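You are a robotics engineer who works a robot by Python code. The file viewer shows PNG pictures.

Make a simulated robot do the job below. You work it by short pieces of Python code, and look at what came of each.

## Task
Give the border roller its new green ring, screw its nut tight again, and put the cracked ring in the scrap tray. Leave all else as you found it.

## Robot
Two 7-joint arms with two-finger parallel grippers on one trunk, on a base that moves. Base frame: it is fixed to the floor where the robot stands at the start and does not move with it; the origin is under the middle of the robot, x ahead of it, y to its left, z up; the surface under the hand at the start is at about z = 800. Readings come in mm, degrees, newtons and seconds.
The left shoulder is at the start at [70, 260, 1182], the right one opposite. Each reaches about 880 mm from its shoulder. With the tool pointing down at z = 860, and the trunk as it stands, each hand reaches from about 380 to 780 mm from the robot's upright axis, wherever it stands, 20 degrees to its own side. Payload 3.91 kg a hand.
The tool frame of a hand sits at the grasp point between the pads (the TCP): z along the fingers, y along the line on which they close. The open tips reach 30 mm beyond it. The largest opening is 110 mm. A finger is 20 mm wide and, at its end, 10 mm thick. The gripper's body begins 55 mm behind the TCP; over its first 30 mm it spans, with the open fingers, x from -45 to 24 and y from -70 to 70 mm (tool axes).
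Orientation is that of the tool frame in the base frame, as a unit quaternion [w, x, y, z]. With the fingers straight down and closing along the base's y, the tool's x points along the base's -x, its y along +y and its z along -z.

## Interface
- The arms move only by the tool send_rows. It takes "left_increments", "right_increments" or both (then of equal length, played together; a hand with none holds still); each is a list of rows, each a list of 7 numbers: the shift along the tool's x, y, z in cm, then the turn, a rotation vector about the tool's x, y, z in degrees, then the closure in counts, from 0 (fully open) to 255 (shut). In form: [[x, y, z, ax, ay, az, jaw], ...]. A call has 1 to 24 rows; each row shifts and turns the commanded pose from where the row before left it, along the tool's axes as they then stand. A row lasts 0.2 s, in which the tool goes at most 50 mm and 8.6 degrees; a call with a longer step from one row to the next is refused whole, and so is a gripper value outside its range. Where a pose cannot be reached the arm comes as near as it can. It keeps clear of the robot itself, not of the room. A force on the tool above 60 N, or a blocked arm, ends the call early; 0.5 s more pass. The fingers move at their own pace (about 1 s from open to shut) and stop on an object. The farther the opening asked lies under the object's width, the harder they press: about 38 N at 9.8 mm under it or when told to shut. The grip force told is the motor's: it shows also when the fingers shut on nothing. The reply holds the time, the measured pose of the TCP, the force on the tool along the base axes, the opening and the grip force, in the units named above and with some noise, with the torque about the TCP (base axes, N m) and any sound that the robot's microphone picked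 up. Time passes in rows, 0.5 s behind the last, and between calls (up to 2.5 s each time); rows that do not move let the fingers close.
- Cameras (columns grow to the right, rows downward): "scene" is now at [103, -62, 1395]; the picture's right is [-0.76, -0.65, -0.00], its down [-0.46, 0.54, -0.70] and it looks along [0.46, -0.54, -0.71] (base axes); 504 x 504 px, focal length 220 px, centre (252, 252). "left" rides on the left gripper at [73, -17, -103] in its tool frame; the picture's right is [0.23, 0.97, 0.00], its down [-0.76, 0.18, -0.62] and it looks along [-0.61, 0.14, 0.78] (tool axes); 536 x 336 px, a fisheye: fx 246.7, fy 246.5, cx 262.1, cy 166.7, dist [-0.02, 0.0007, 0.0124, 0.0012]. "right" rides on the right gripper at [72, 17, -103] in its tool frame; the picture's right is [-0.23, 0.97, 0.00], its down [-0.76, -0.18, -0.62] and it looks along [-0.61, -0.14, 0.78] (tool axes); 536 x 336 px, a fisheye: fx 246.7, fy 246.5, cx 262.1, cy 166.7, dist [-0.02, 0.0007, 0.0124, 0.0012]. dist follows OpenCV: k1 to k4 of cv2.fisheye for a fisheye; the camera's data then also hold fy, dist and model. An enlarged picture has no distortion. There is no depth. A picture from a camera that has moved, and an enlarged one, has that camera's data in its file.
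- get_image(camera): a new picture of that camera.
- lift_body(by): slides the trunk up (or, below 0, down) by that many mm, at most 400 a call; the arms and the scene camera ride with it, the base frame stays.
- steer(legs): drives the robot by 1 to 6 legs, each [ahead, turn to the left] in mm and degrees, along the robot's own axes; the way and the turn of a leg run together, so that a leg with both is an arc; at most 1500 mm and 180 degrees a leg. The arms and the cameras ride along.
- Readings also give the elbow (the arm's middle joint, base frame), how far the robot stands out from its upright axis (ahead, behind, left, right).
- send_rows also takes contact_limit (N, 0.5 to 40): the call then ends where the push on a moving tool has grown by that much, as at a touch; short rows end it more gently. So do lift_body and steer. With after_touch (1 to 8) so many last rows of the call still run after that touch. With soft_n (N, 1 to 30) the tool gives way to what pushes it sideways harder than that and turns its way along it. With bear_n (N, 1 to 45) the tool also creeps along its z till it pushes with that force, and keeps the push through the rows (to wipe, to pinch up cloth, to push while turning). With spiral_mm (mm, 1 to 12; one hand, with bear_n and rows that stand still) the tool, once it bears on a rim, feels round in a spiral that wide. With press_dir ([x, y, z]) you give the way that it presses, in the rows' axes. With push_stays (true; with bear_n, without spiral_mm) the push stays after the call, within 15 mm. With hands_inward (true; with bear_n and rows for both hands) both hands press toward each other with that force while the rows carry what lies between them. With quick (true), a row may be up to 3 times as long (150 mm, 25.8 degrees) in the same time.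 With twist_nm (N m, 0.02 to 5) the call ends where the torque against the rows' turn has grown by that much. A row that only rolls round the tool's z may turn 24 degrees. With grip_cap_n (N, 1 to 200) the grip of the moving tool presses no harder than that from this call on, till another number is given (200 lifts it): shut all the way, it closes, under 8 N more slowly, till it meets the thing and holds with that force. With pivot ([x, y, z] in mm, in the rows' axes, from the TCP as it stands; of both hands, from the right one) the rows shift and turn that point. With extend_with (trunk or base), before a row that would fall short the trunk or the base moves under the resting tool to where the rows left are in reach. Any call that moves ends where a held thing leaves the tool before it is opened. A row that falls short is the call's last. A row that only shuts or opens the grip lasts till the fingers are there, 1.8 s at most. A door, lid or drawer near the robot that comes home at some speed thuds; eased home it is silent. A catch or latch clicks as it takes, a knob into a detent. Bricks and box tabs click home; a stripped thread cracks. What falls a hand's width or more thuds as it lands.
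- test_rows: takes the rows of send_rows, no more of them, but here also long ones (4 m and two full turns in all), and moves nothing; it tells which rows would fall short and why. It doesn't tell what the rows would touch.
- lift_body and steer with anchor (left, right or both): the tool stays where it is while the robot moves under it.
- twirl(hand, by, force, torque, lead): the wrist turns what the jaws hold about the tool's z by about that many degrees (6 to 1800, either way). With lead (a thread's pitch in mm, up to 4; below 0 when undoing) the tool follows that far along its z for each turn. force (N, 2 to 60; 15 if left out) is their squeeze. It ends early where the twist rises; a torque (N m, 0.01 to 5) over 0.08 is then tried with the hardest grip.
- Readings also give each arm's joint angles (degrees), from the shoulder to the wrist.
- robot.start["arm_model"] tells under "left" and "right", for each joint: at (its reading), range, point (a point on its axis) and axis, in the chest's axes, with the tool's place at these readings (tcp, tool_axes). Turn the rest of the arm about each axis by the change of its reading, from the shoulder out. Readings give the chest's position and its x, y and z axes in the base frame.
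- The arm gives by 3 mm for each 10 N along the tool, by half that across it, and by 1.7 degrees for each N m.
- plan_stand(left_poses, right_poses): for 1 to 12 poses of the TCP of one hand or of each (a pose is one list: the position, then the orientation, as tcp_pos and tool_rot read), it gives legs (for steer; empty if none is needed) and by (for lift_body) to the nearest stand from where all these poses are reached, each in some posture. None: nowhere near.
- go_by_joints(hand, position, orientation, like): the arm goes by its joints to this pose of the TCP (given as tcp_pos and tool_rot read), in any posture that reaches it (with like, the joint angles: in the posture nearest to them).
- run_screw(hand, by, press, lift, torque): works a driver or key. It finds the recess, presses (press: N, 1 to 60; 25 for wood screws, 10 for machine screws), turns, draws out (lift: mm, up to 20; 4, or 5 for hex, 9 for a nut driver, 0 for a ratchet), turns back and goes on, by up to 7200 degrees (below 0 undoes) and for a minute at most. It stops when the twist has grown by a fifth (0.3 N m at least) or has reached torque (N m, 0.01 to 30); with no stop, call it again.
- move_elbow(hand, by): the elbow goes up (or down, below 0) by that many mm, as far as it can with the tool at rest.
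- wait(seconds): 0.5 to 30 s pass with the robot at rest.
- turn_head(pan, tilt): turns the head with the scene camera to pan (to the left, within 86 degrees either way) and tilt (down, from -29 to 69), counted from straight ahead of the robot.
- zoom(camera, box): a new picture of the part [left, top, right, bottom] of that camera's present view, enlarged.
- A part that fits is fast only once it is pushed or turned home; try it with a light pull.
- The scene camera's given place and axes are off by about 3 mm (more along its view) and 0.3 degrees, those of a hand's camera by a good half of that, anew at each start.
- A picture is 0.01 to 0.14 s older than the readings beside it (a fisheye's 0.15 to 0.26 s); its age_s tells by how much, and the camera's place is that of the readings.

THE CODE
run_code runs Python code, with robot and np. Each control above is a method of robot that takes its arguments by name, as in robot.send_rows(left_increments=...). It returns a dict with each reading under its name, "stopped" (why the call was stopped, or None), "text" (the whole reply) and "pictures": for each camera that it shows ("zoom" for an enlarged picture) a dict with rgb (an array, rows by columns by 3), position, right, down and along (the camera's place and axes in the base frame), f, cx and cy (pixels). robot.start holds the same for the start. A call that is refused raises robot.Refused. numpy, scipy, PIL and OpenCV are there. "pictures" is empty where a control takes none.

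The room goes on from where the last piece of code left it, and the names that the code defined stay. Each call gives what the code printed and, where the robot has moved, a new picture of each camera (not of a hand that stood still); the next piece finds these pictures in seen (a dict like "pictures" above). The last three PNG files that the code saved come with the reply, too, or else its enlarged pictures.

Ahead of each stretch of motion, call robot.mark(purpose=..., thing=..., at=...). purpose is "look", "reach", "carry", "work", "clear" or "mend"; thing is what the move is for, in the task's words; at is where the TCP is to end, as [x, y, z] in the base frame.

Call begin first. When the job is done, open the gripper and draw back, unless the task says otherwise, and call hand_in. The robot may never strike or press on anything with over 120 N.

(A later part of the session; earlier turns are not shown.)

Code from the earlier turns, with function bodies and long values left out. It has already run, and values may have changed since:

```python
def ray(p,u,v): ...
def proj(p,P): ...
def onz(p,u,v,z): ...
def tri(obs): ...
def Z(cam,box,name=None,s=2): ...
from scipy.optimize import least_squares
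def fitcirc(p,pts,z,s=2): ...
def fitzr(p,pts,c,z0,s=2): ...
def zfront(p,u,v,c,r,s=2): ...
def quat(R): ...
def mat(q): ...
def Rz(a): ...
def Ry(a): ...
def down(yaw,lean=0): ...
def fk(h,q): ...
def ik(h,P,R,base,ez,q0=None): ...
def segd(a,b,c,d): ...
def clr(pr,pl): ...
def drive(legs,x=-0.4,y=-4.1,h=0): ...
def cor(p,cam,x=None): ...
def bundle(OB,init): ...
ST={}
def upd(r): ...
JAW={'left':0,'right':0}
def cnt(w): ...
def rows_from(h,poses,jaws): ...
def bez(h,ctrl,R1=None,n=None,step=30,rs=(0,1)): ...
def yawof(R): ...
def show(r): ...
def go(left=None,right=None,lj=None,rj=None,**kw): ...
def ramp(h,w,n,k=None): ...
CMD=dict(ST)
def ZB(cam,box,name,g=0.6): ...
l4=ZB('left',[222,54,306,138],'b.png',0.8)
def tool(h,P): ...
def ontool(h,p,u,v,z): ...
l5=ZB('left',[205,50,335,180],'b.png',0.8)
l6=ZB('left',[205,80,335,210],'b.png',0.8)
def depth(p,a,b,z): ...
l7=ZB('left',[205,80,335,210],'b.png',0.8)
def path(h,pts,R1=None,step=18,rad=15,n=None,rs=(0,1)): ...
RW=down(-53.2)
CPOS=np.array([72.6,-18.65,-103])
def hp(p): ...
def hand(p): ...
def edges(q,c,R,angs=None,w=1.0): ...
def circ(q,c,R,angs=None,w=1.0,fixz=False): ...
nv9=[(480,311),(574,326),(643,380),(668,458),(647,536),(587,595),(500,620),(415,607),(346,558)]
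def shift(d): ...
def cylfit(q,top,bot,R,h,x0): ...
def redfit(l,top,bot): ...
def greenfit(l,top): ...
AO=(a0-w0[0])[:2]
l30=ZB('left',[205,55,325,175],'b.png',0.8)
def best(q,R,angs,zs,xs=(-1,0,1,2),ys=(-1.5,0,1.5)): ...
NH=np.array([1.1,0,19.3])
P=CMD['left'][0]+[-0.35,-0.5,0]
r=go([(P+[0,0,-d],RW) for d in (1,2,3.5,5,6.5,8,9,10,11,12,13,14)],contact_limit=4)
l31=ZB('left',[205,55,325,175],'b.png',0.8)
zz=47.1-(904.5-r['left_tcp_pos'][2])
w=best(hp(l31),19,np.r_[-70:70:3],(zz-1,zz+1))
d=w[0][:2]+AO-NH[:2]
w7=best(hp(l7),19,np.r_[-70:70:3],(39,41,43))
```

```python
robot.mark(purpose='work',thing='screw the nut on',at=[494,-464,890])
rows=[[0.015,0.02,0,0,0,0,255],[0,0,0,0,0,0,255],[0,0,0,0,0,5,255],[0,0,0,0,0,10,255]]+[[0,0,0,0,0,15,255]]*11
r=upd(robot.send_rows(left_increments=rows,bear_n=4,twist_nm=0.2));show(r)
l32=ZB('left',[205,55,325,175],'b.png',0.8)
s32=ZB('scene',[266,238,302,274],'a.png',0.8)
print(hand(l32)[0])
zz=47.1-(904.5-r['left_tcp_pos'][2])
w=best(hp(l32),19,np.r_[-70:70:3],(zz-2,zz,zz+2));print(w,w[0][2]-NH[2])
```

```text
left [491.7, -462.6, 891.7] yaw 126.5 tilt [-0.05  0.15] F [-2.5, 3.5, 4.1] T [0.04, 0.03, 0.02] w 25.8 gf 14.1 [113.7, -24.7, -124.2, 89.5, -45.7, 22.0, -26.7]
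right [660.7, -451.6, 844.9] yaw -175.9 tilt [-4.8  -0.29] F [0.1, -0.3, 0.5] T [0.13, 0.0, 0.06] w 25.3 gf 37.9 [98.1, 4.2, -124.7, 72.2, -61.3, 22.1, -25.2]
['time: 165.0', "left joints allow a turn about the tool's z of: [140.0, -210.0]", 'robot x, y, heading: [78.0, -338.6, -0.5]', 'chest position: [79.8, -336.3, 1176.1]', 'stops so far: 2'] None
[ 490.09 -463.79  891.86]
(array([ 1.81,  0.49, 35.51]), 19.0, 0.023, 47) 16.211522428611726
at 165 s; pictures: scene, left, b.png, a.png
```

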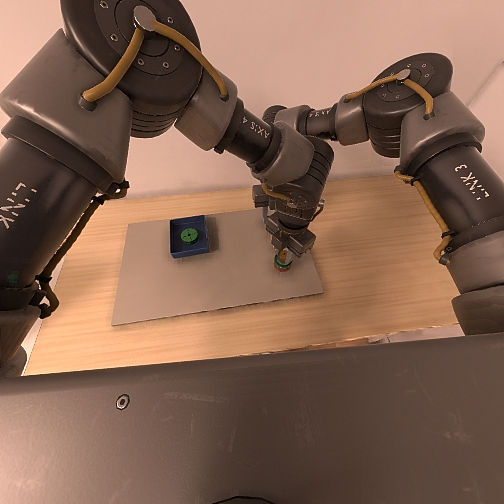

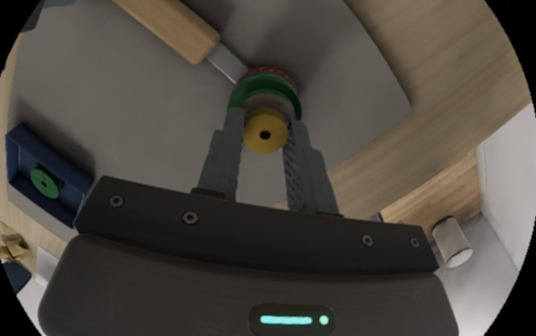

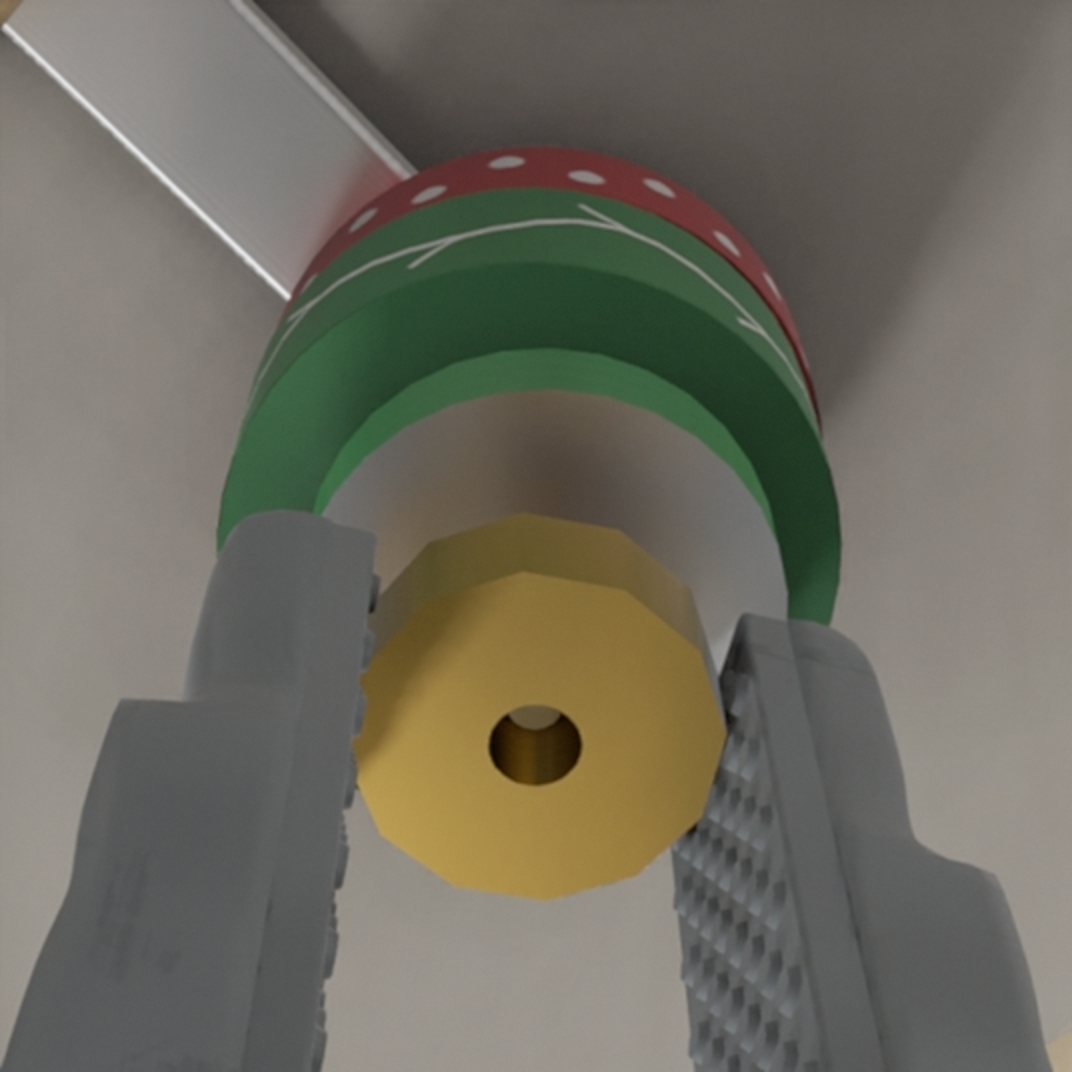

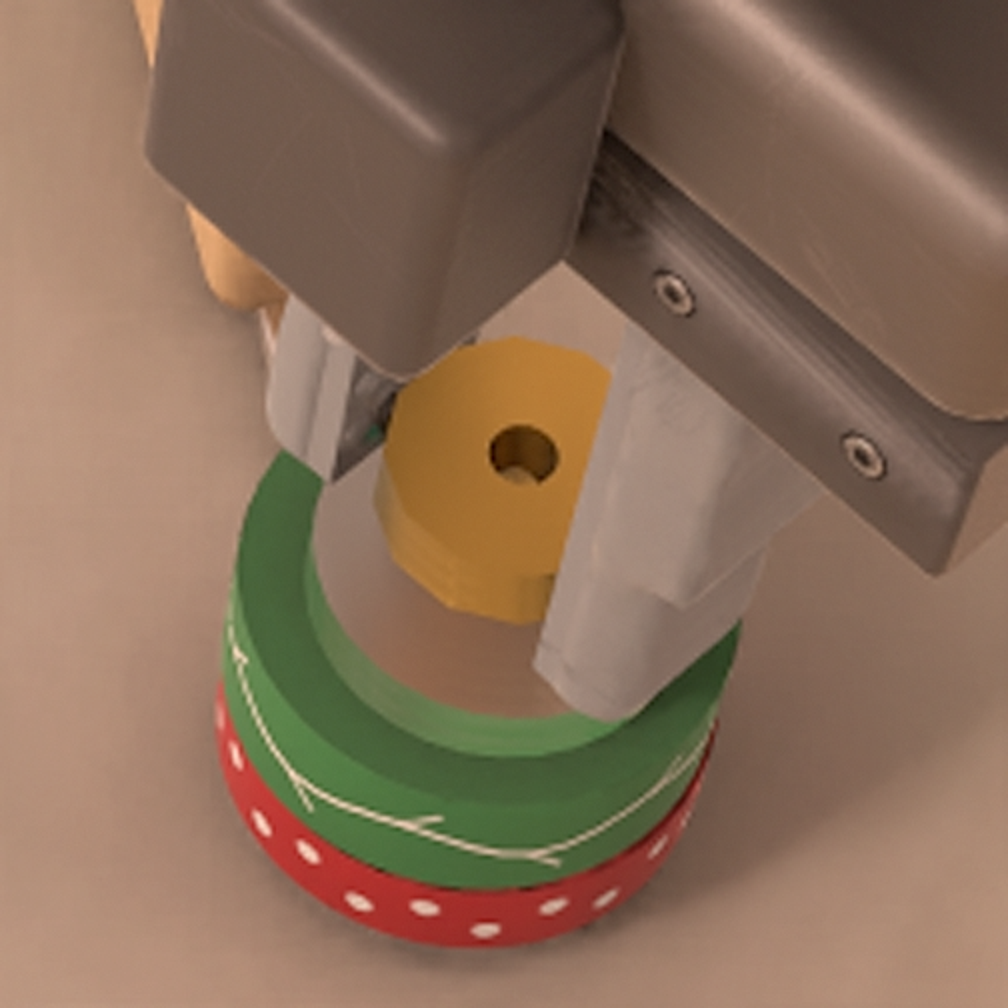

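```python
r=upd(robot.twirl(hand='left',by=1620,force=15,torque=0.5,lead=1.0));show(r)
l33=ZB('left',[205,80,335,210],'b.png',0.8)
s33=ZB('scene',[266,238,302,274],'a.png',0.8)
print(hand(l33)[0])
```

```text
left [494.5, -464.9, 889.4] yaw 9.3 tilt [-0.13  0.22] F [-0.8, 0.6, 0.4] T [0.04, 0.01, 0.02] w 40.6 gf 0.2 [107.0, -22.2, -116.6, 86.7, -57.9, 17.7, -149.9]
right [660.9, -452.0, 844.9] yaw -175.6 tilt [-4.68 -0.41] F [0.3, 0.6, 0.5] T [-0.02, -0.01, 0.1] w 25.3 gf 38.3 [98.1, 4.1, -124.7, 72.2, -61.4, 22.0, -25.2]
['time: 221.9', 'robot x, y, heading: [78.0, -338.6, -0.5]', 'chest position: [80.1, -336.8, 1176.2]', 'stops so far: 2', 'fingers rolled: 776.0', 'strokes: 12'] None
[ 493.91 -464.15  888.  ]
at 222 s; pictures: scene, left, b.png, a.png
```

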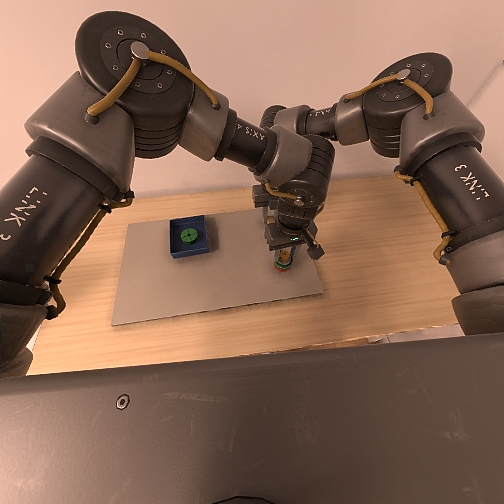

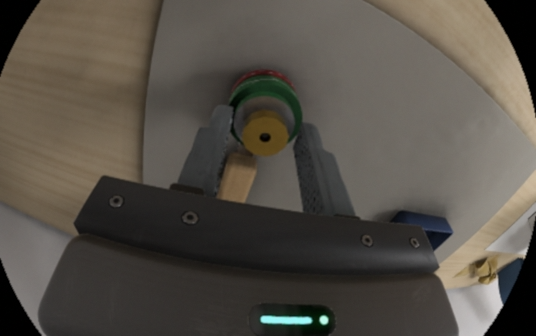

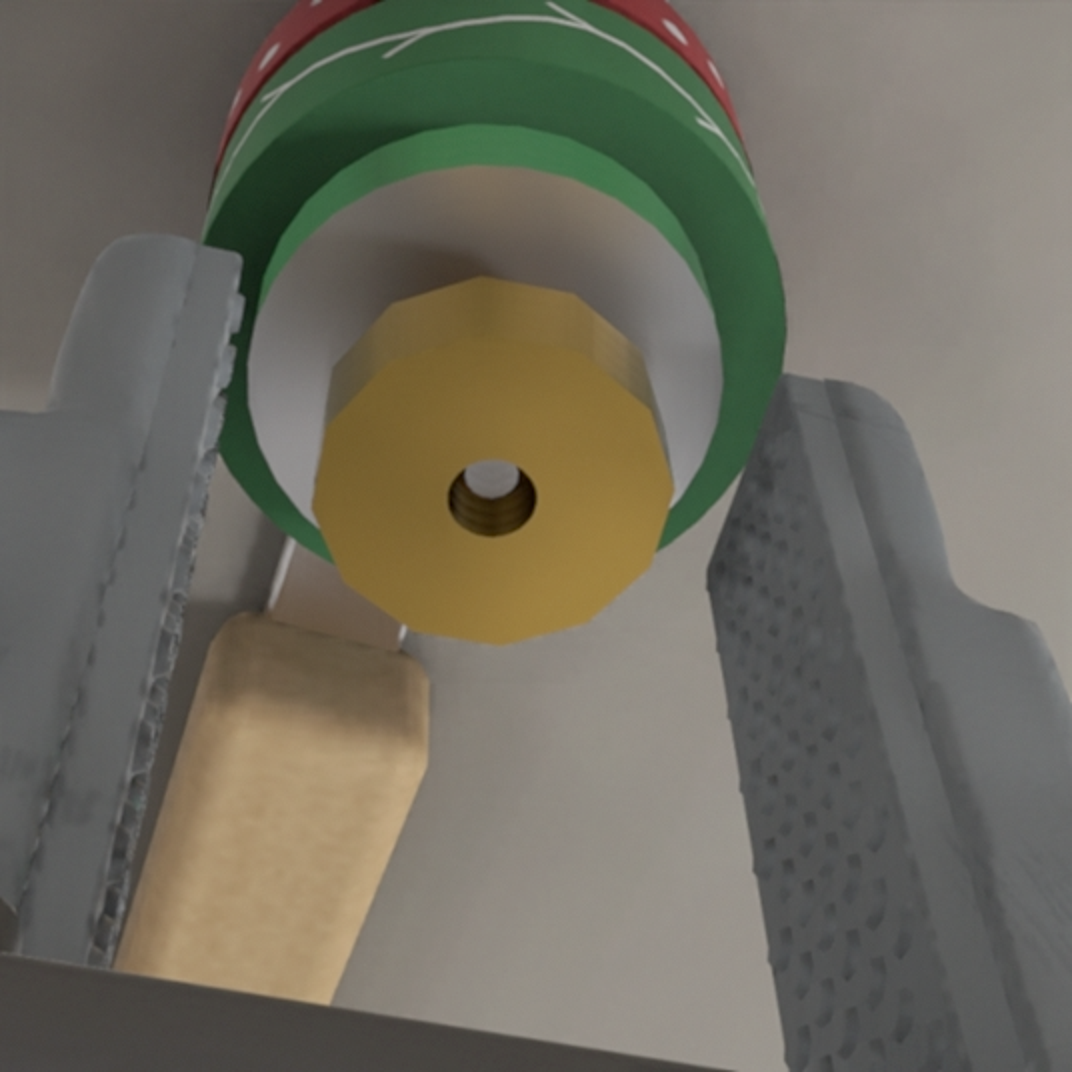

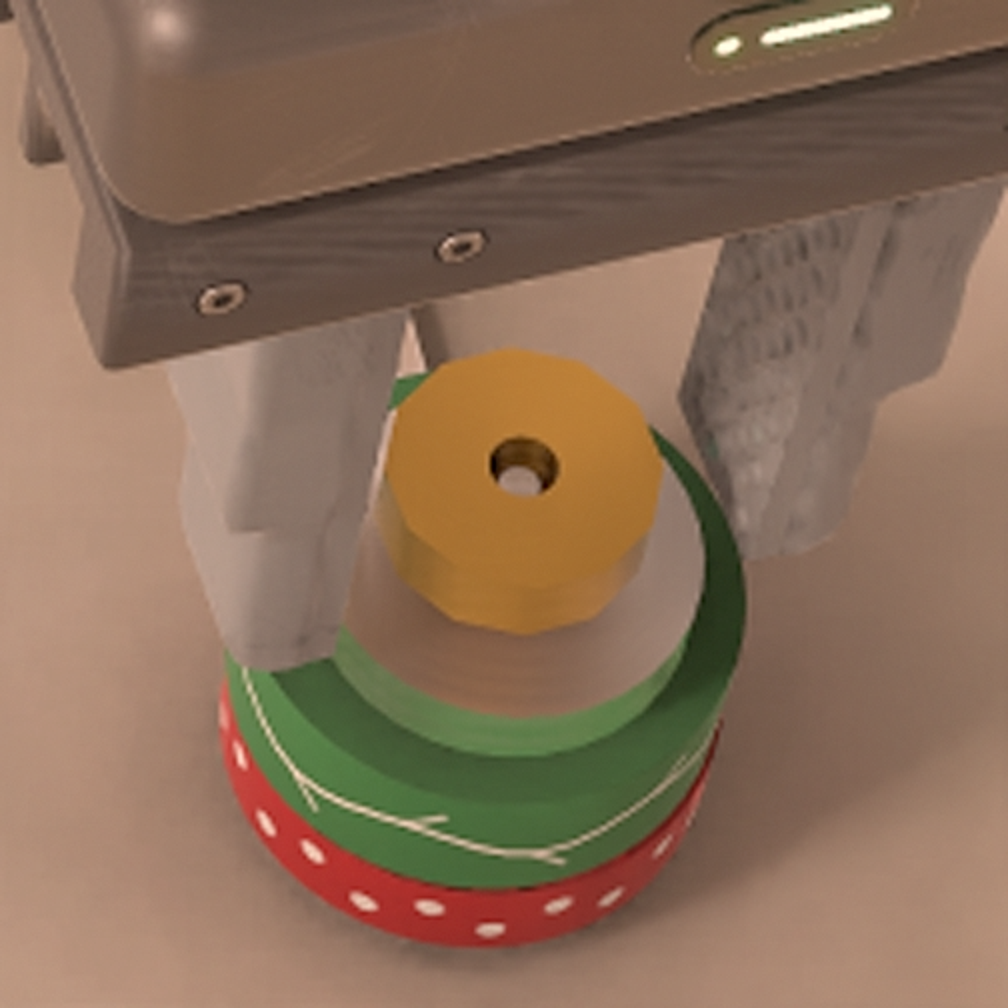

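```python
def axdepth(l,nv,hole,tip):
    q=hp(l);c,e=cylfit(q,nv,[],13.5,9,[0,0,20]);c=onz(q,hole[0]/2,hole[1]/2,c[2])
    s=least_squares(lambda x:[np.linalg.norm(onz(q,u/2,v/2,c[2]+x[0])[:2]-c[:2])-2.1 for u,v in tip],[2.5])
    return c,s.x[0]
print('now',axdepth(l33,[(586,356),(654,411),(675,490),(650,568),(586,623),(500,646),(413,630),(343,577),(313,500),(331,420)],(492.5,497.5),[(492,498),(471,490),(513,490)]))
print('start',axdepth(l4,[(533,585),(656,611),(745,693),(773,800),(744,904),(657,983),(544,1013),(429,989),(340,919),(305,816),(329,706),(411,620)],(538.5,808.5),[(538,760),(538,826)]))
robot.mark(purpose='work',thing='screw the nut tight',at=[494,-464,888])
r=upd(robot.twirl(hand='left',by=900,force=15,torque=0.5,lead=1.0));show(r)
l34=ZB('left',[205,80,335,210],'b.png',0.8)
s34=ZB('scene',[266,238,302,274],'a.png',0.8)
print(hand(l34)[0])
```

```text
now (array([ 0.49,  0.12, 17.64]), np.float64(3.3067290299358847))
start (array([  72.6 ,  -18.65, -103.  ]), np.float64(4.258825983880812))
left [494.4, -464.4, 887.1] yaw 164.9 tilt [-0.33  0.16] F [0.0, 0.1, 0.2] T [-0.01, -0.02, 0.02] w 40.6 gf 0.0 [91.7, -18.8, -97.4, 80.6, -82.7, 3.1, -5.1]
right [660.7, -451.7, 844.8] yaw -175.9 tilt [-4.8 -0.4] F [-0.5, 1.1, 0.3] T [-0.02, 0.01, 0.04] w 25.3 gf 37.6 [98.1, 4.1, -124.7, 72.1, -61.5, 22.1, -25.1]
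['time: 262.4', 'robot x, y, heading: [78.0, -338.6, -0.5]', 'chest position: [80.0, -336.6, 1176.2]', 'stops so far: 2', 'fingers rolled: 558.0', 'strokes: 7', 'stopped: the twist at the wrist rose to the torque asked for'] the twist at the wrist rose to the torque asked for
[ 493.35 -466.15  884.72]
at 262 s; pictures: scene, left, b.png, a.png
```

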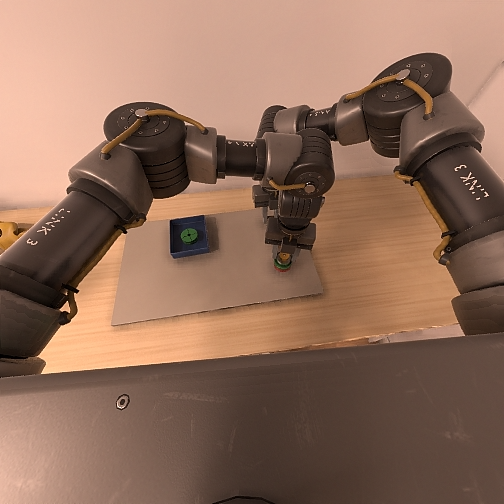

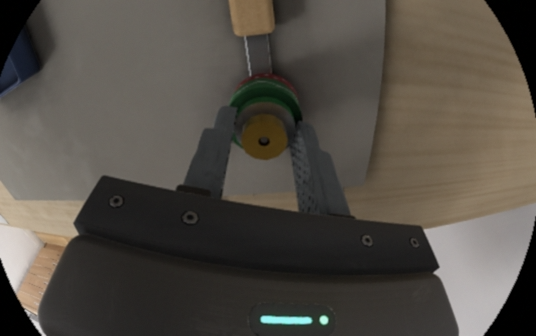

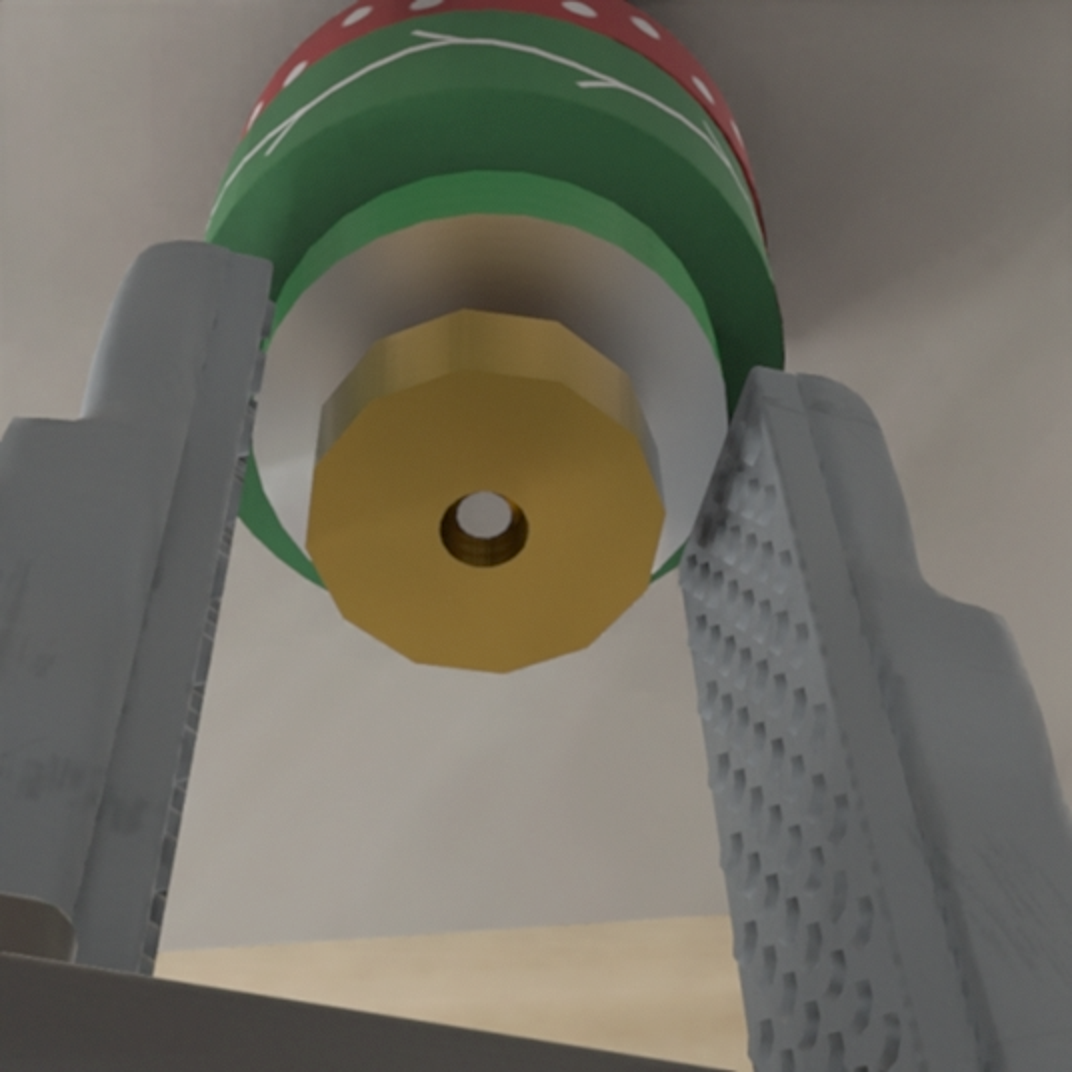

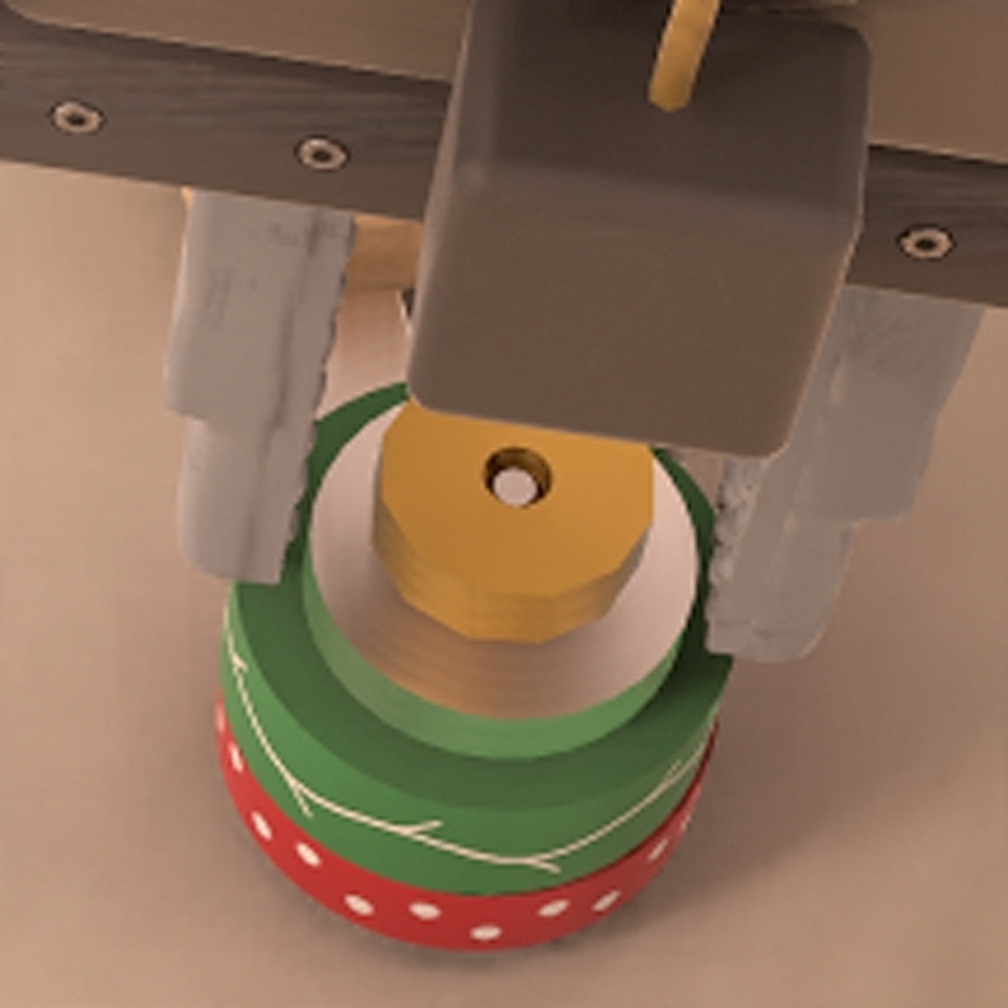

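```python
nv34=[(463,370),(559,380),(635,432),(666,511),(650,589),(590,648),(503,674),(413,662),(341,616),(305,544),(315,465),(371,401)]
print('now',axdepth(l34,nv34,(484.5,529),[(484,538),(484,491),(464,530),(504,530)]))
q=hp(l4);c=onz(q,538.5/2,808.5/2,43.83)
print('start',least_squares(lambda x:[np.linalg.norm(onz(q,u/2,v/2,c[2]+x[0])[:2]-c[:2])-2.1 for u,v in [(538,760),(538,826)]],[2.5]).x)
print(best(hp(l34),19,np.r_[-70:100:3,-120:-95:3],(29,31)))
c=onz(l34,484.5/2,529/2,868.4)[:2]
print([round(float(np.degrees(np.arctan2(*(onz(l34,u/2,v/2,868.4)[:2]-c)[::-1]))+15)%30-15,1) for u,v in nv34])
```

```text
now (array([-1.26, -0.09, 15.9 ]), np.float64(2.0319930698382755))
start [1.94]
(array([-1.63,  0.48, 30.03]), 19.0, 0.033, 65)
[4.8, 5.5, 5.7, 4.9, 5.0, 5.1, 4.5, 4.0, 4.0, 3.9, 4.1, 5.1]
at 262 s; pictures: none, as the robot has not moved
```

```python
l35=ZB('left',[244,121,286,163],'b.png',0.8)
def fine(l,c):
    q=hp(l);h=circ(q,c,3.4,np.r_[30:305:4],0.35,True)
    t=circ(q,h[0]+[0,0,2],2.1,np.r_[50:285:4],0.35,True)
    v=(h[0]-CPOS);v=v[:2]/v[2];off=(t[0]-h[0])[:2]
    return h,t,'depth',2-off@v/(v@v),'side',(off[0]*v[1]-off[1]*v[0])/np.linalg.norm(v)
print(fine(l35,[-1.26,-0.09,15.9]));print(fine(l34,[-1.26,-0.09,15.9]))
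print(fine(l4,onz(hp(l4),538.5/2,808.5/2,43.83)));print(fine(l5,onz(hp(l5),481/2,584/2,43.8)))
print(fine(l6,onz(hp(l6),489/2,476/2,20.5)+[0,0,0]))
```

```text
((array([-1.37, -0.09, 15.9 ]), 3.32, 0.008, 69), (array([-1.3 , -0.09, 17.9 ]), 2.02, 0.007, 59), 'depth', np.float64(2.117568245505404), 'side', np.float64(0.016478444313116927))
((array([-1.39, -0.08, 15.9 ]), 3.3, 0.019, 69), (array([-1.32, -0.07, 17.9 ]), 2.03, 0.018, 59), 'depth', np.float64(2.091457828076983), 'side', np.float64(0.027330033742831234))
((array([ 1.48, -0.48, 43.83]), 3.3, 0.009, 69), (array([ 1.53, -0.49, 45.83]), 2.03, 0.013, 59), 'depth', np.float64(2.105764014161944), 'side', np.float64(-0.00439434747775048))
((array([ 1.6 , -0.77, 43.8 ]), 3.25, 0.016, 69), (array([ 1.66, -0.79, 45.8 ]), 2.05, 0.024, 59), 'depth', np.float64(2.13848735870259), 'side', np.float64(-0.007193868945833383))
((array([ 0.4 , -0.09, 20.5 ]), 3.28, 0.02, 69), (array([ 1.  , -0.23, 22.5 ]), 2.0, 0.02, 59), 'depth', np.float64(3.014727551535215), 'side', np.float64(0.011809689783623832))
at 262 s; pictures: b.png
```

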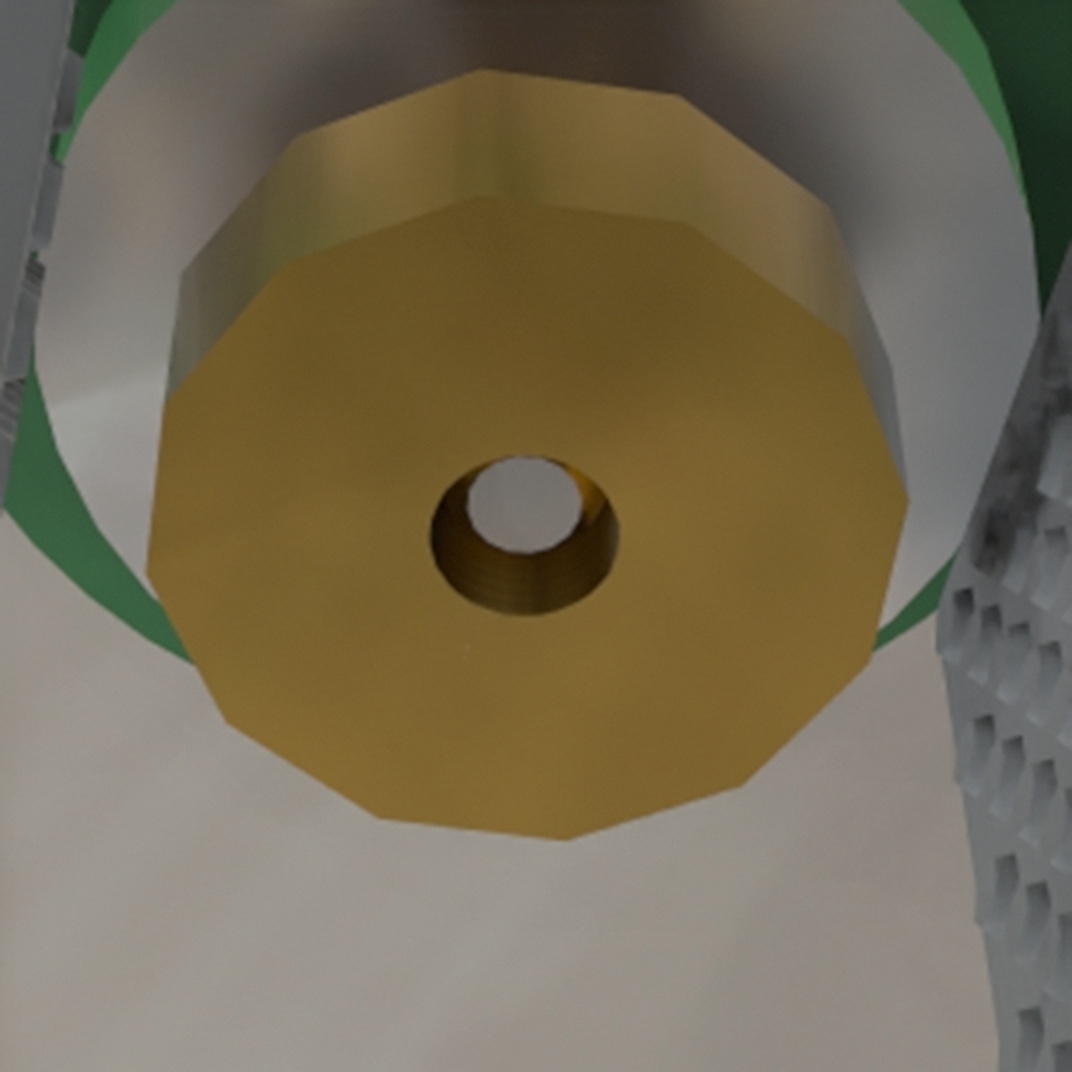

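```python
CMD=dict(ST);JAW['left']=cnt(41)
PL,RL=CMD['left'];PR,RR=CMD['right']
pl=path('left',[[PL[0],PL[1],965],[475,-350,990]],rad=[(40,50)],n=11)
pr=[(PR,RR)]*3+path('right',[[PR[0]+4,PR[1],940],[650,-510,975]],rad=[(40,40)],n=8)
lj=ramp('left',60,11,4);rj=[cnt(55)]*11
t=robot.test_rows(left_increments=rows_from('left',pl,lj),right_increments=rows_from('right',pr,rj))['text'];print(t)
assert t.startswith('every row')
robot.mark(purpose='clear',thing='border roller',at=[475,-350,990])
r=go(pl,pr,lj,rj,grip_cap_n=200)
f1=ZB('scene',[250,212,316,278],'a.png',0.9)
f2=ZB('scene',[110,170,330,340],'b.png',0.9)
```

```text
every row is in reach
left [476.2, -350.6, 990.7] yaw 164.9 tilt [-0.1   0.13] F [0.5, 0.8, -0.2] T [-0.03, 0.0, 0.02] w 60.5 gf 0.0 [114.0, -1.5, -101.7, 112.7, -69.4, 17.6, 10.5]
right [649.5, -512.0, 976.1] yaw -175.9 tilt [-4.8  -0.29] F [-1.1, -0.2, 0.0] T [0.0, -0.02, 0.0] w 55.3 gf 0.0 [112.7, 14.4, -121.0, 84.0, -69.6, 28.7, -27.3]
['time: 265.1', "left joints allow a turn about the tool's z of: [190.0, -160.0]", "right joints allow a turn about the tool's z of: [200.0, -150.0]", 'robot x, y, heading: [78.0, -338.6, -0.5]', 'chest position: [80.1, -336.7, 1176.1]', 'stops so far: 2'] None
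at 265 s; pictures: scene, right, left, a.png, b.png
```

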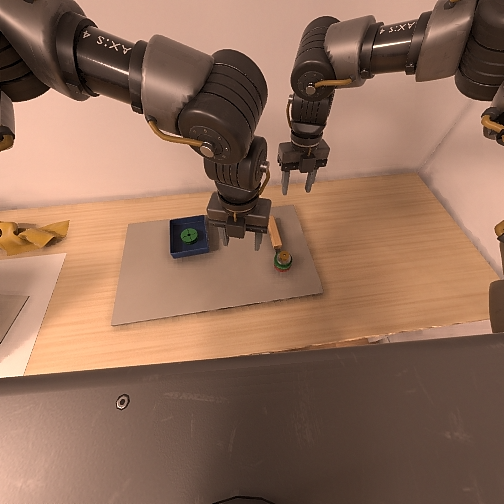

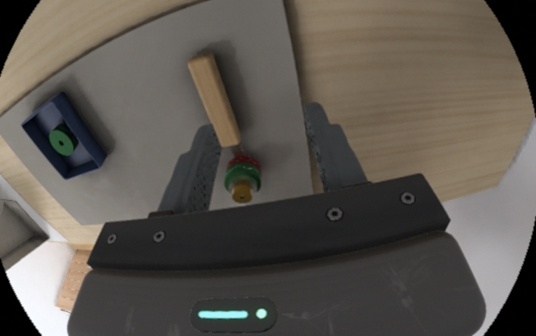

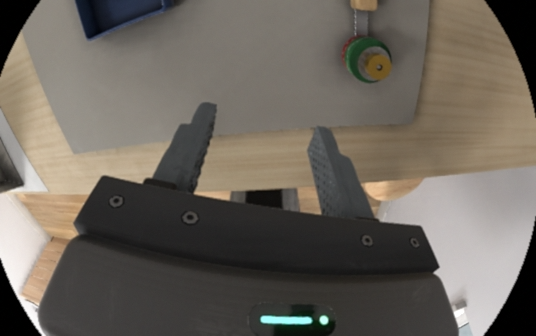

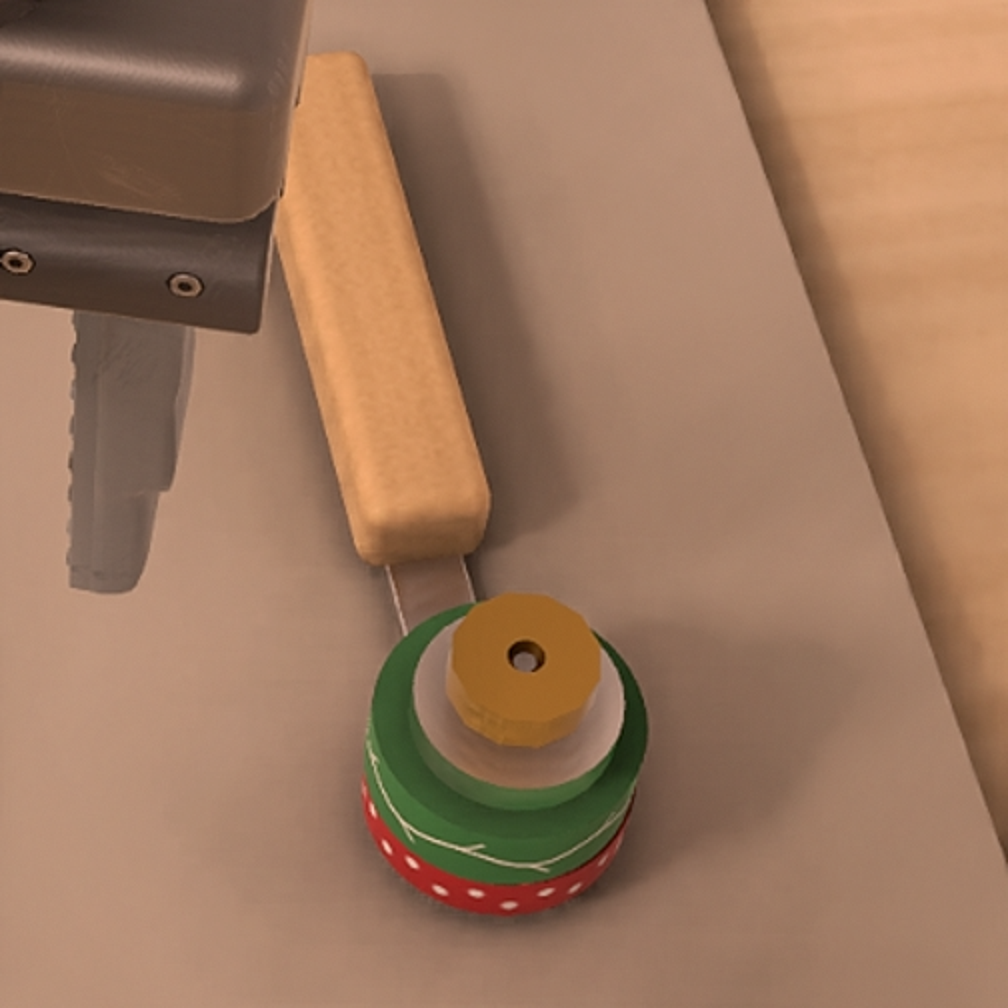

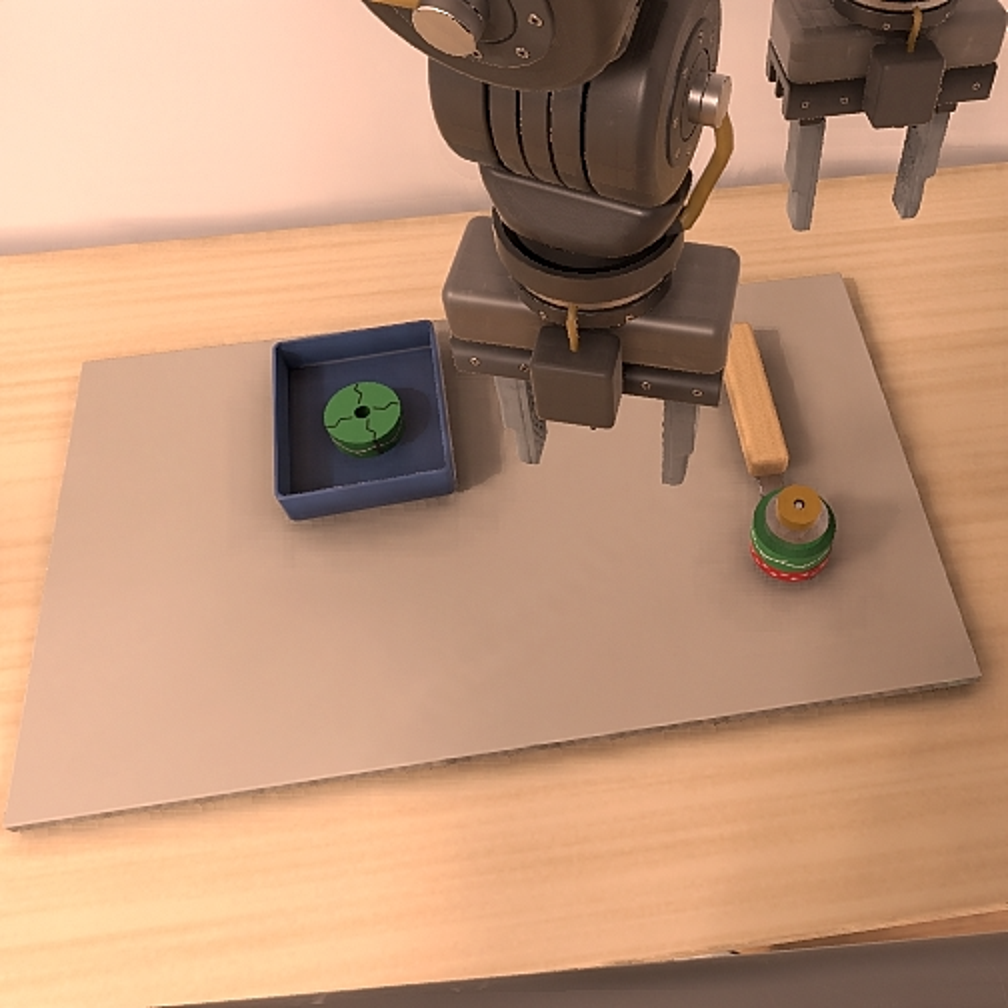

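Request:
hand_in()

```text
Handed in.
```

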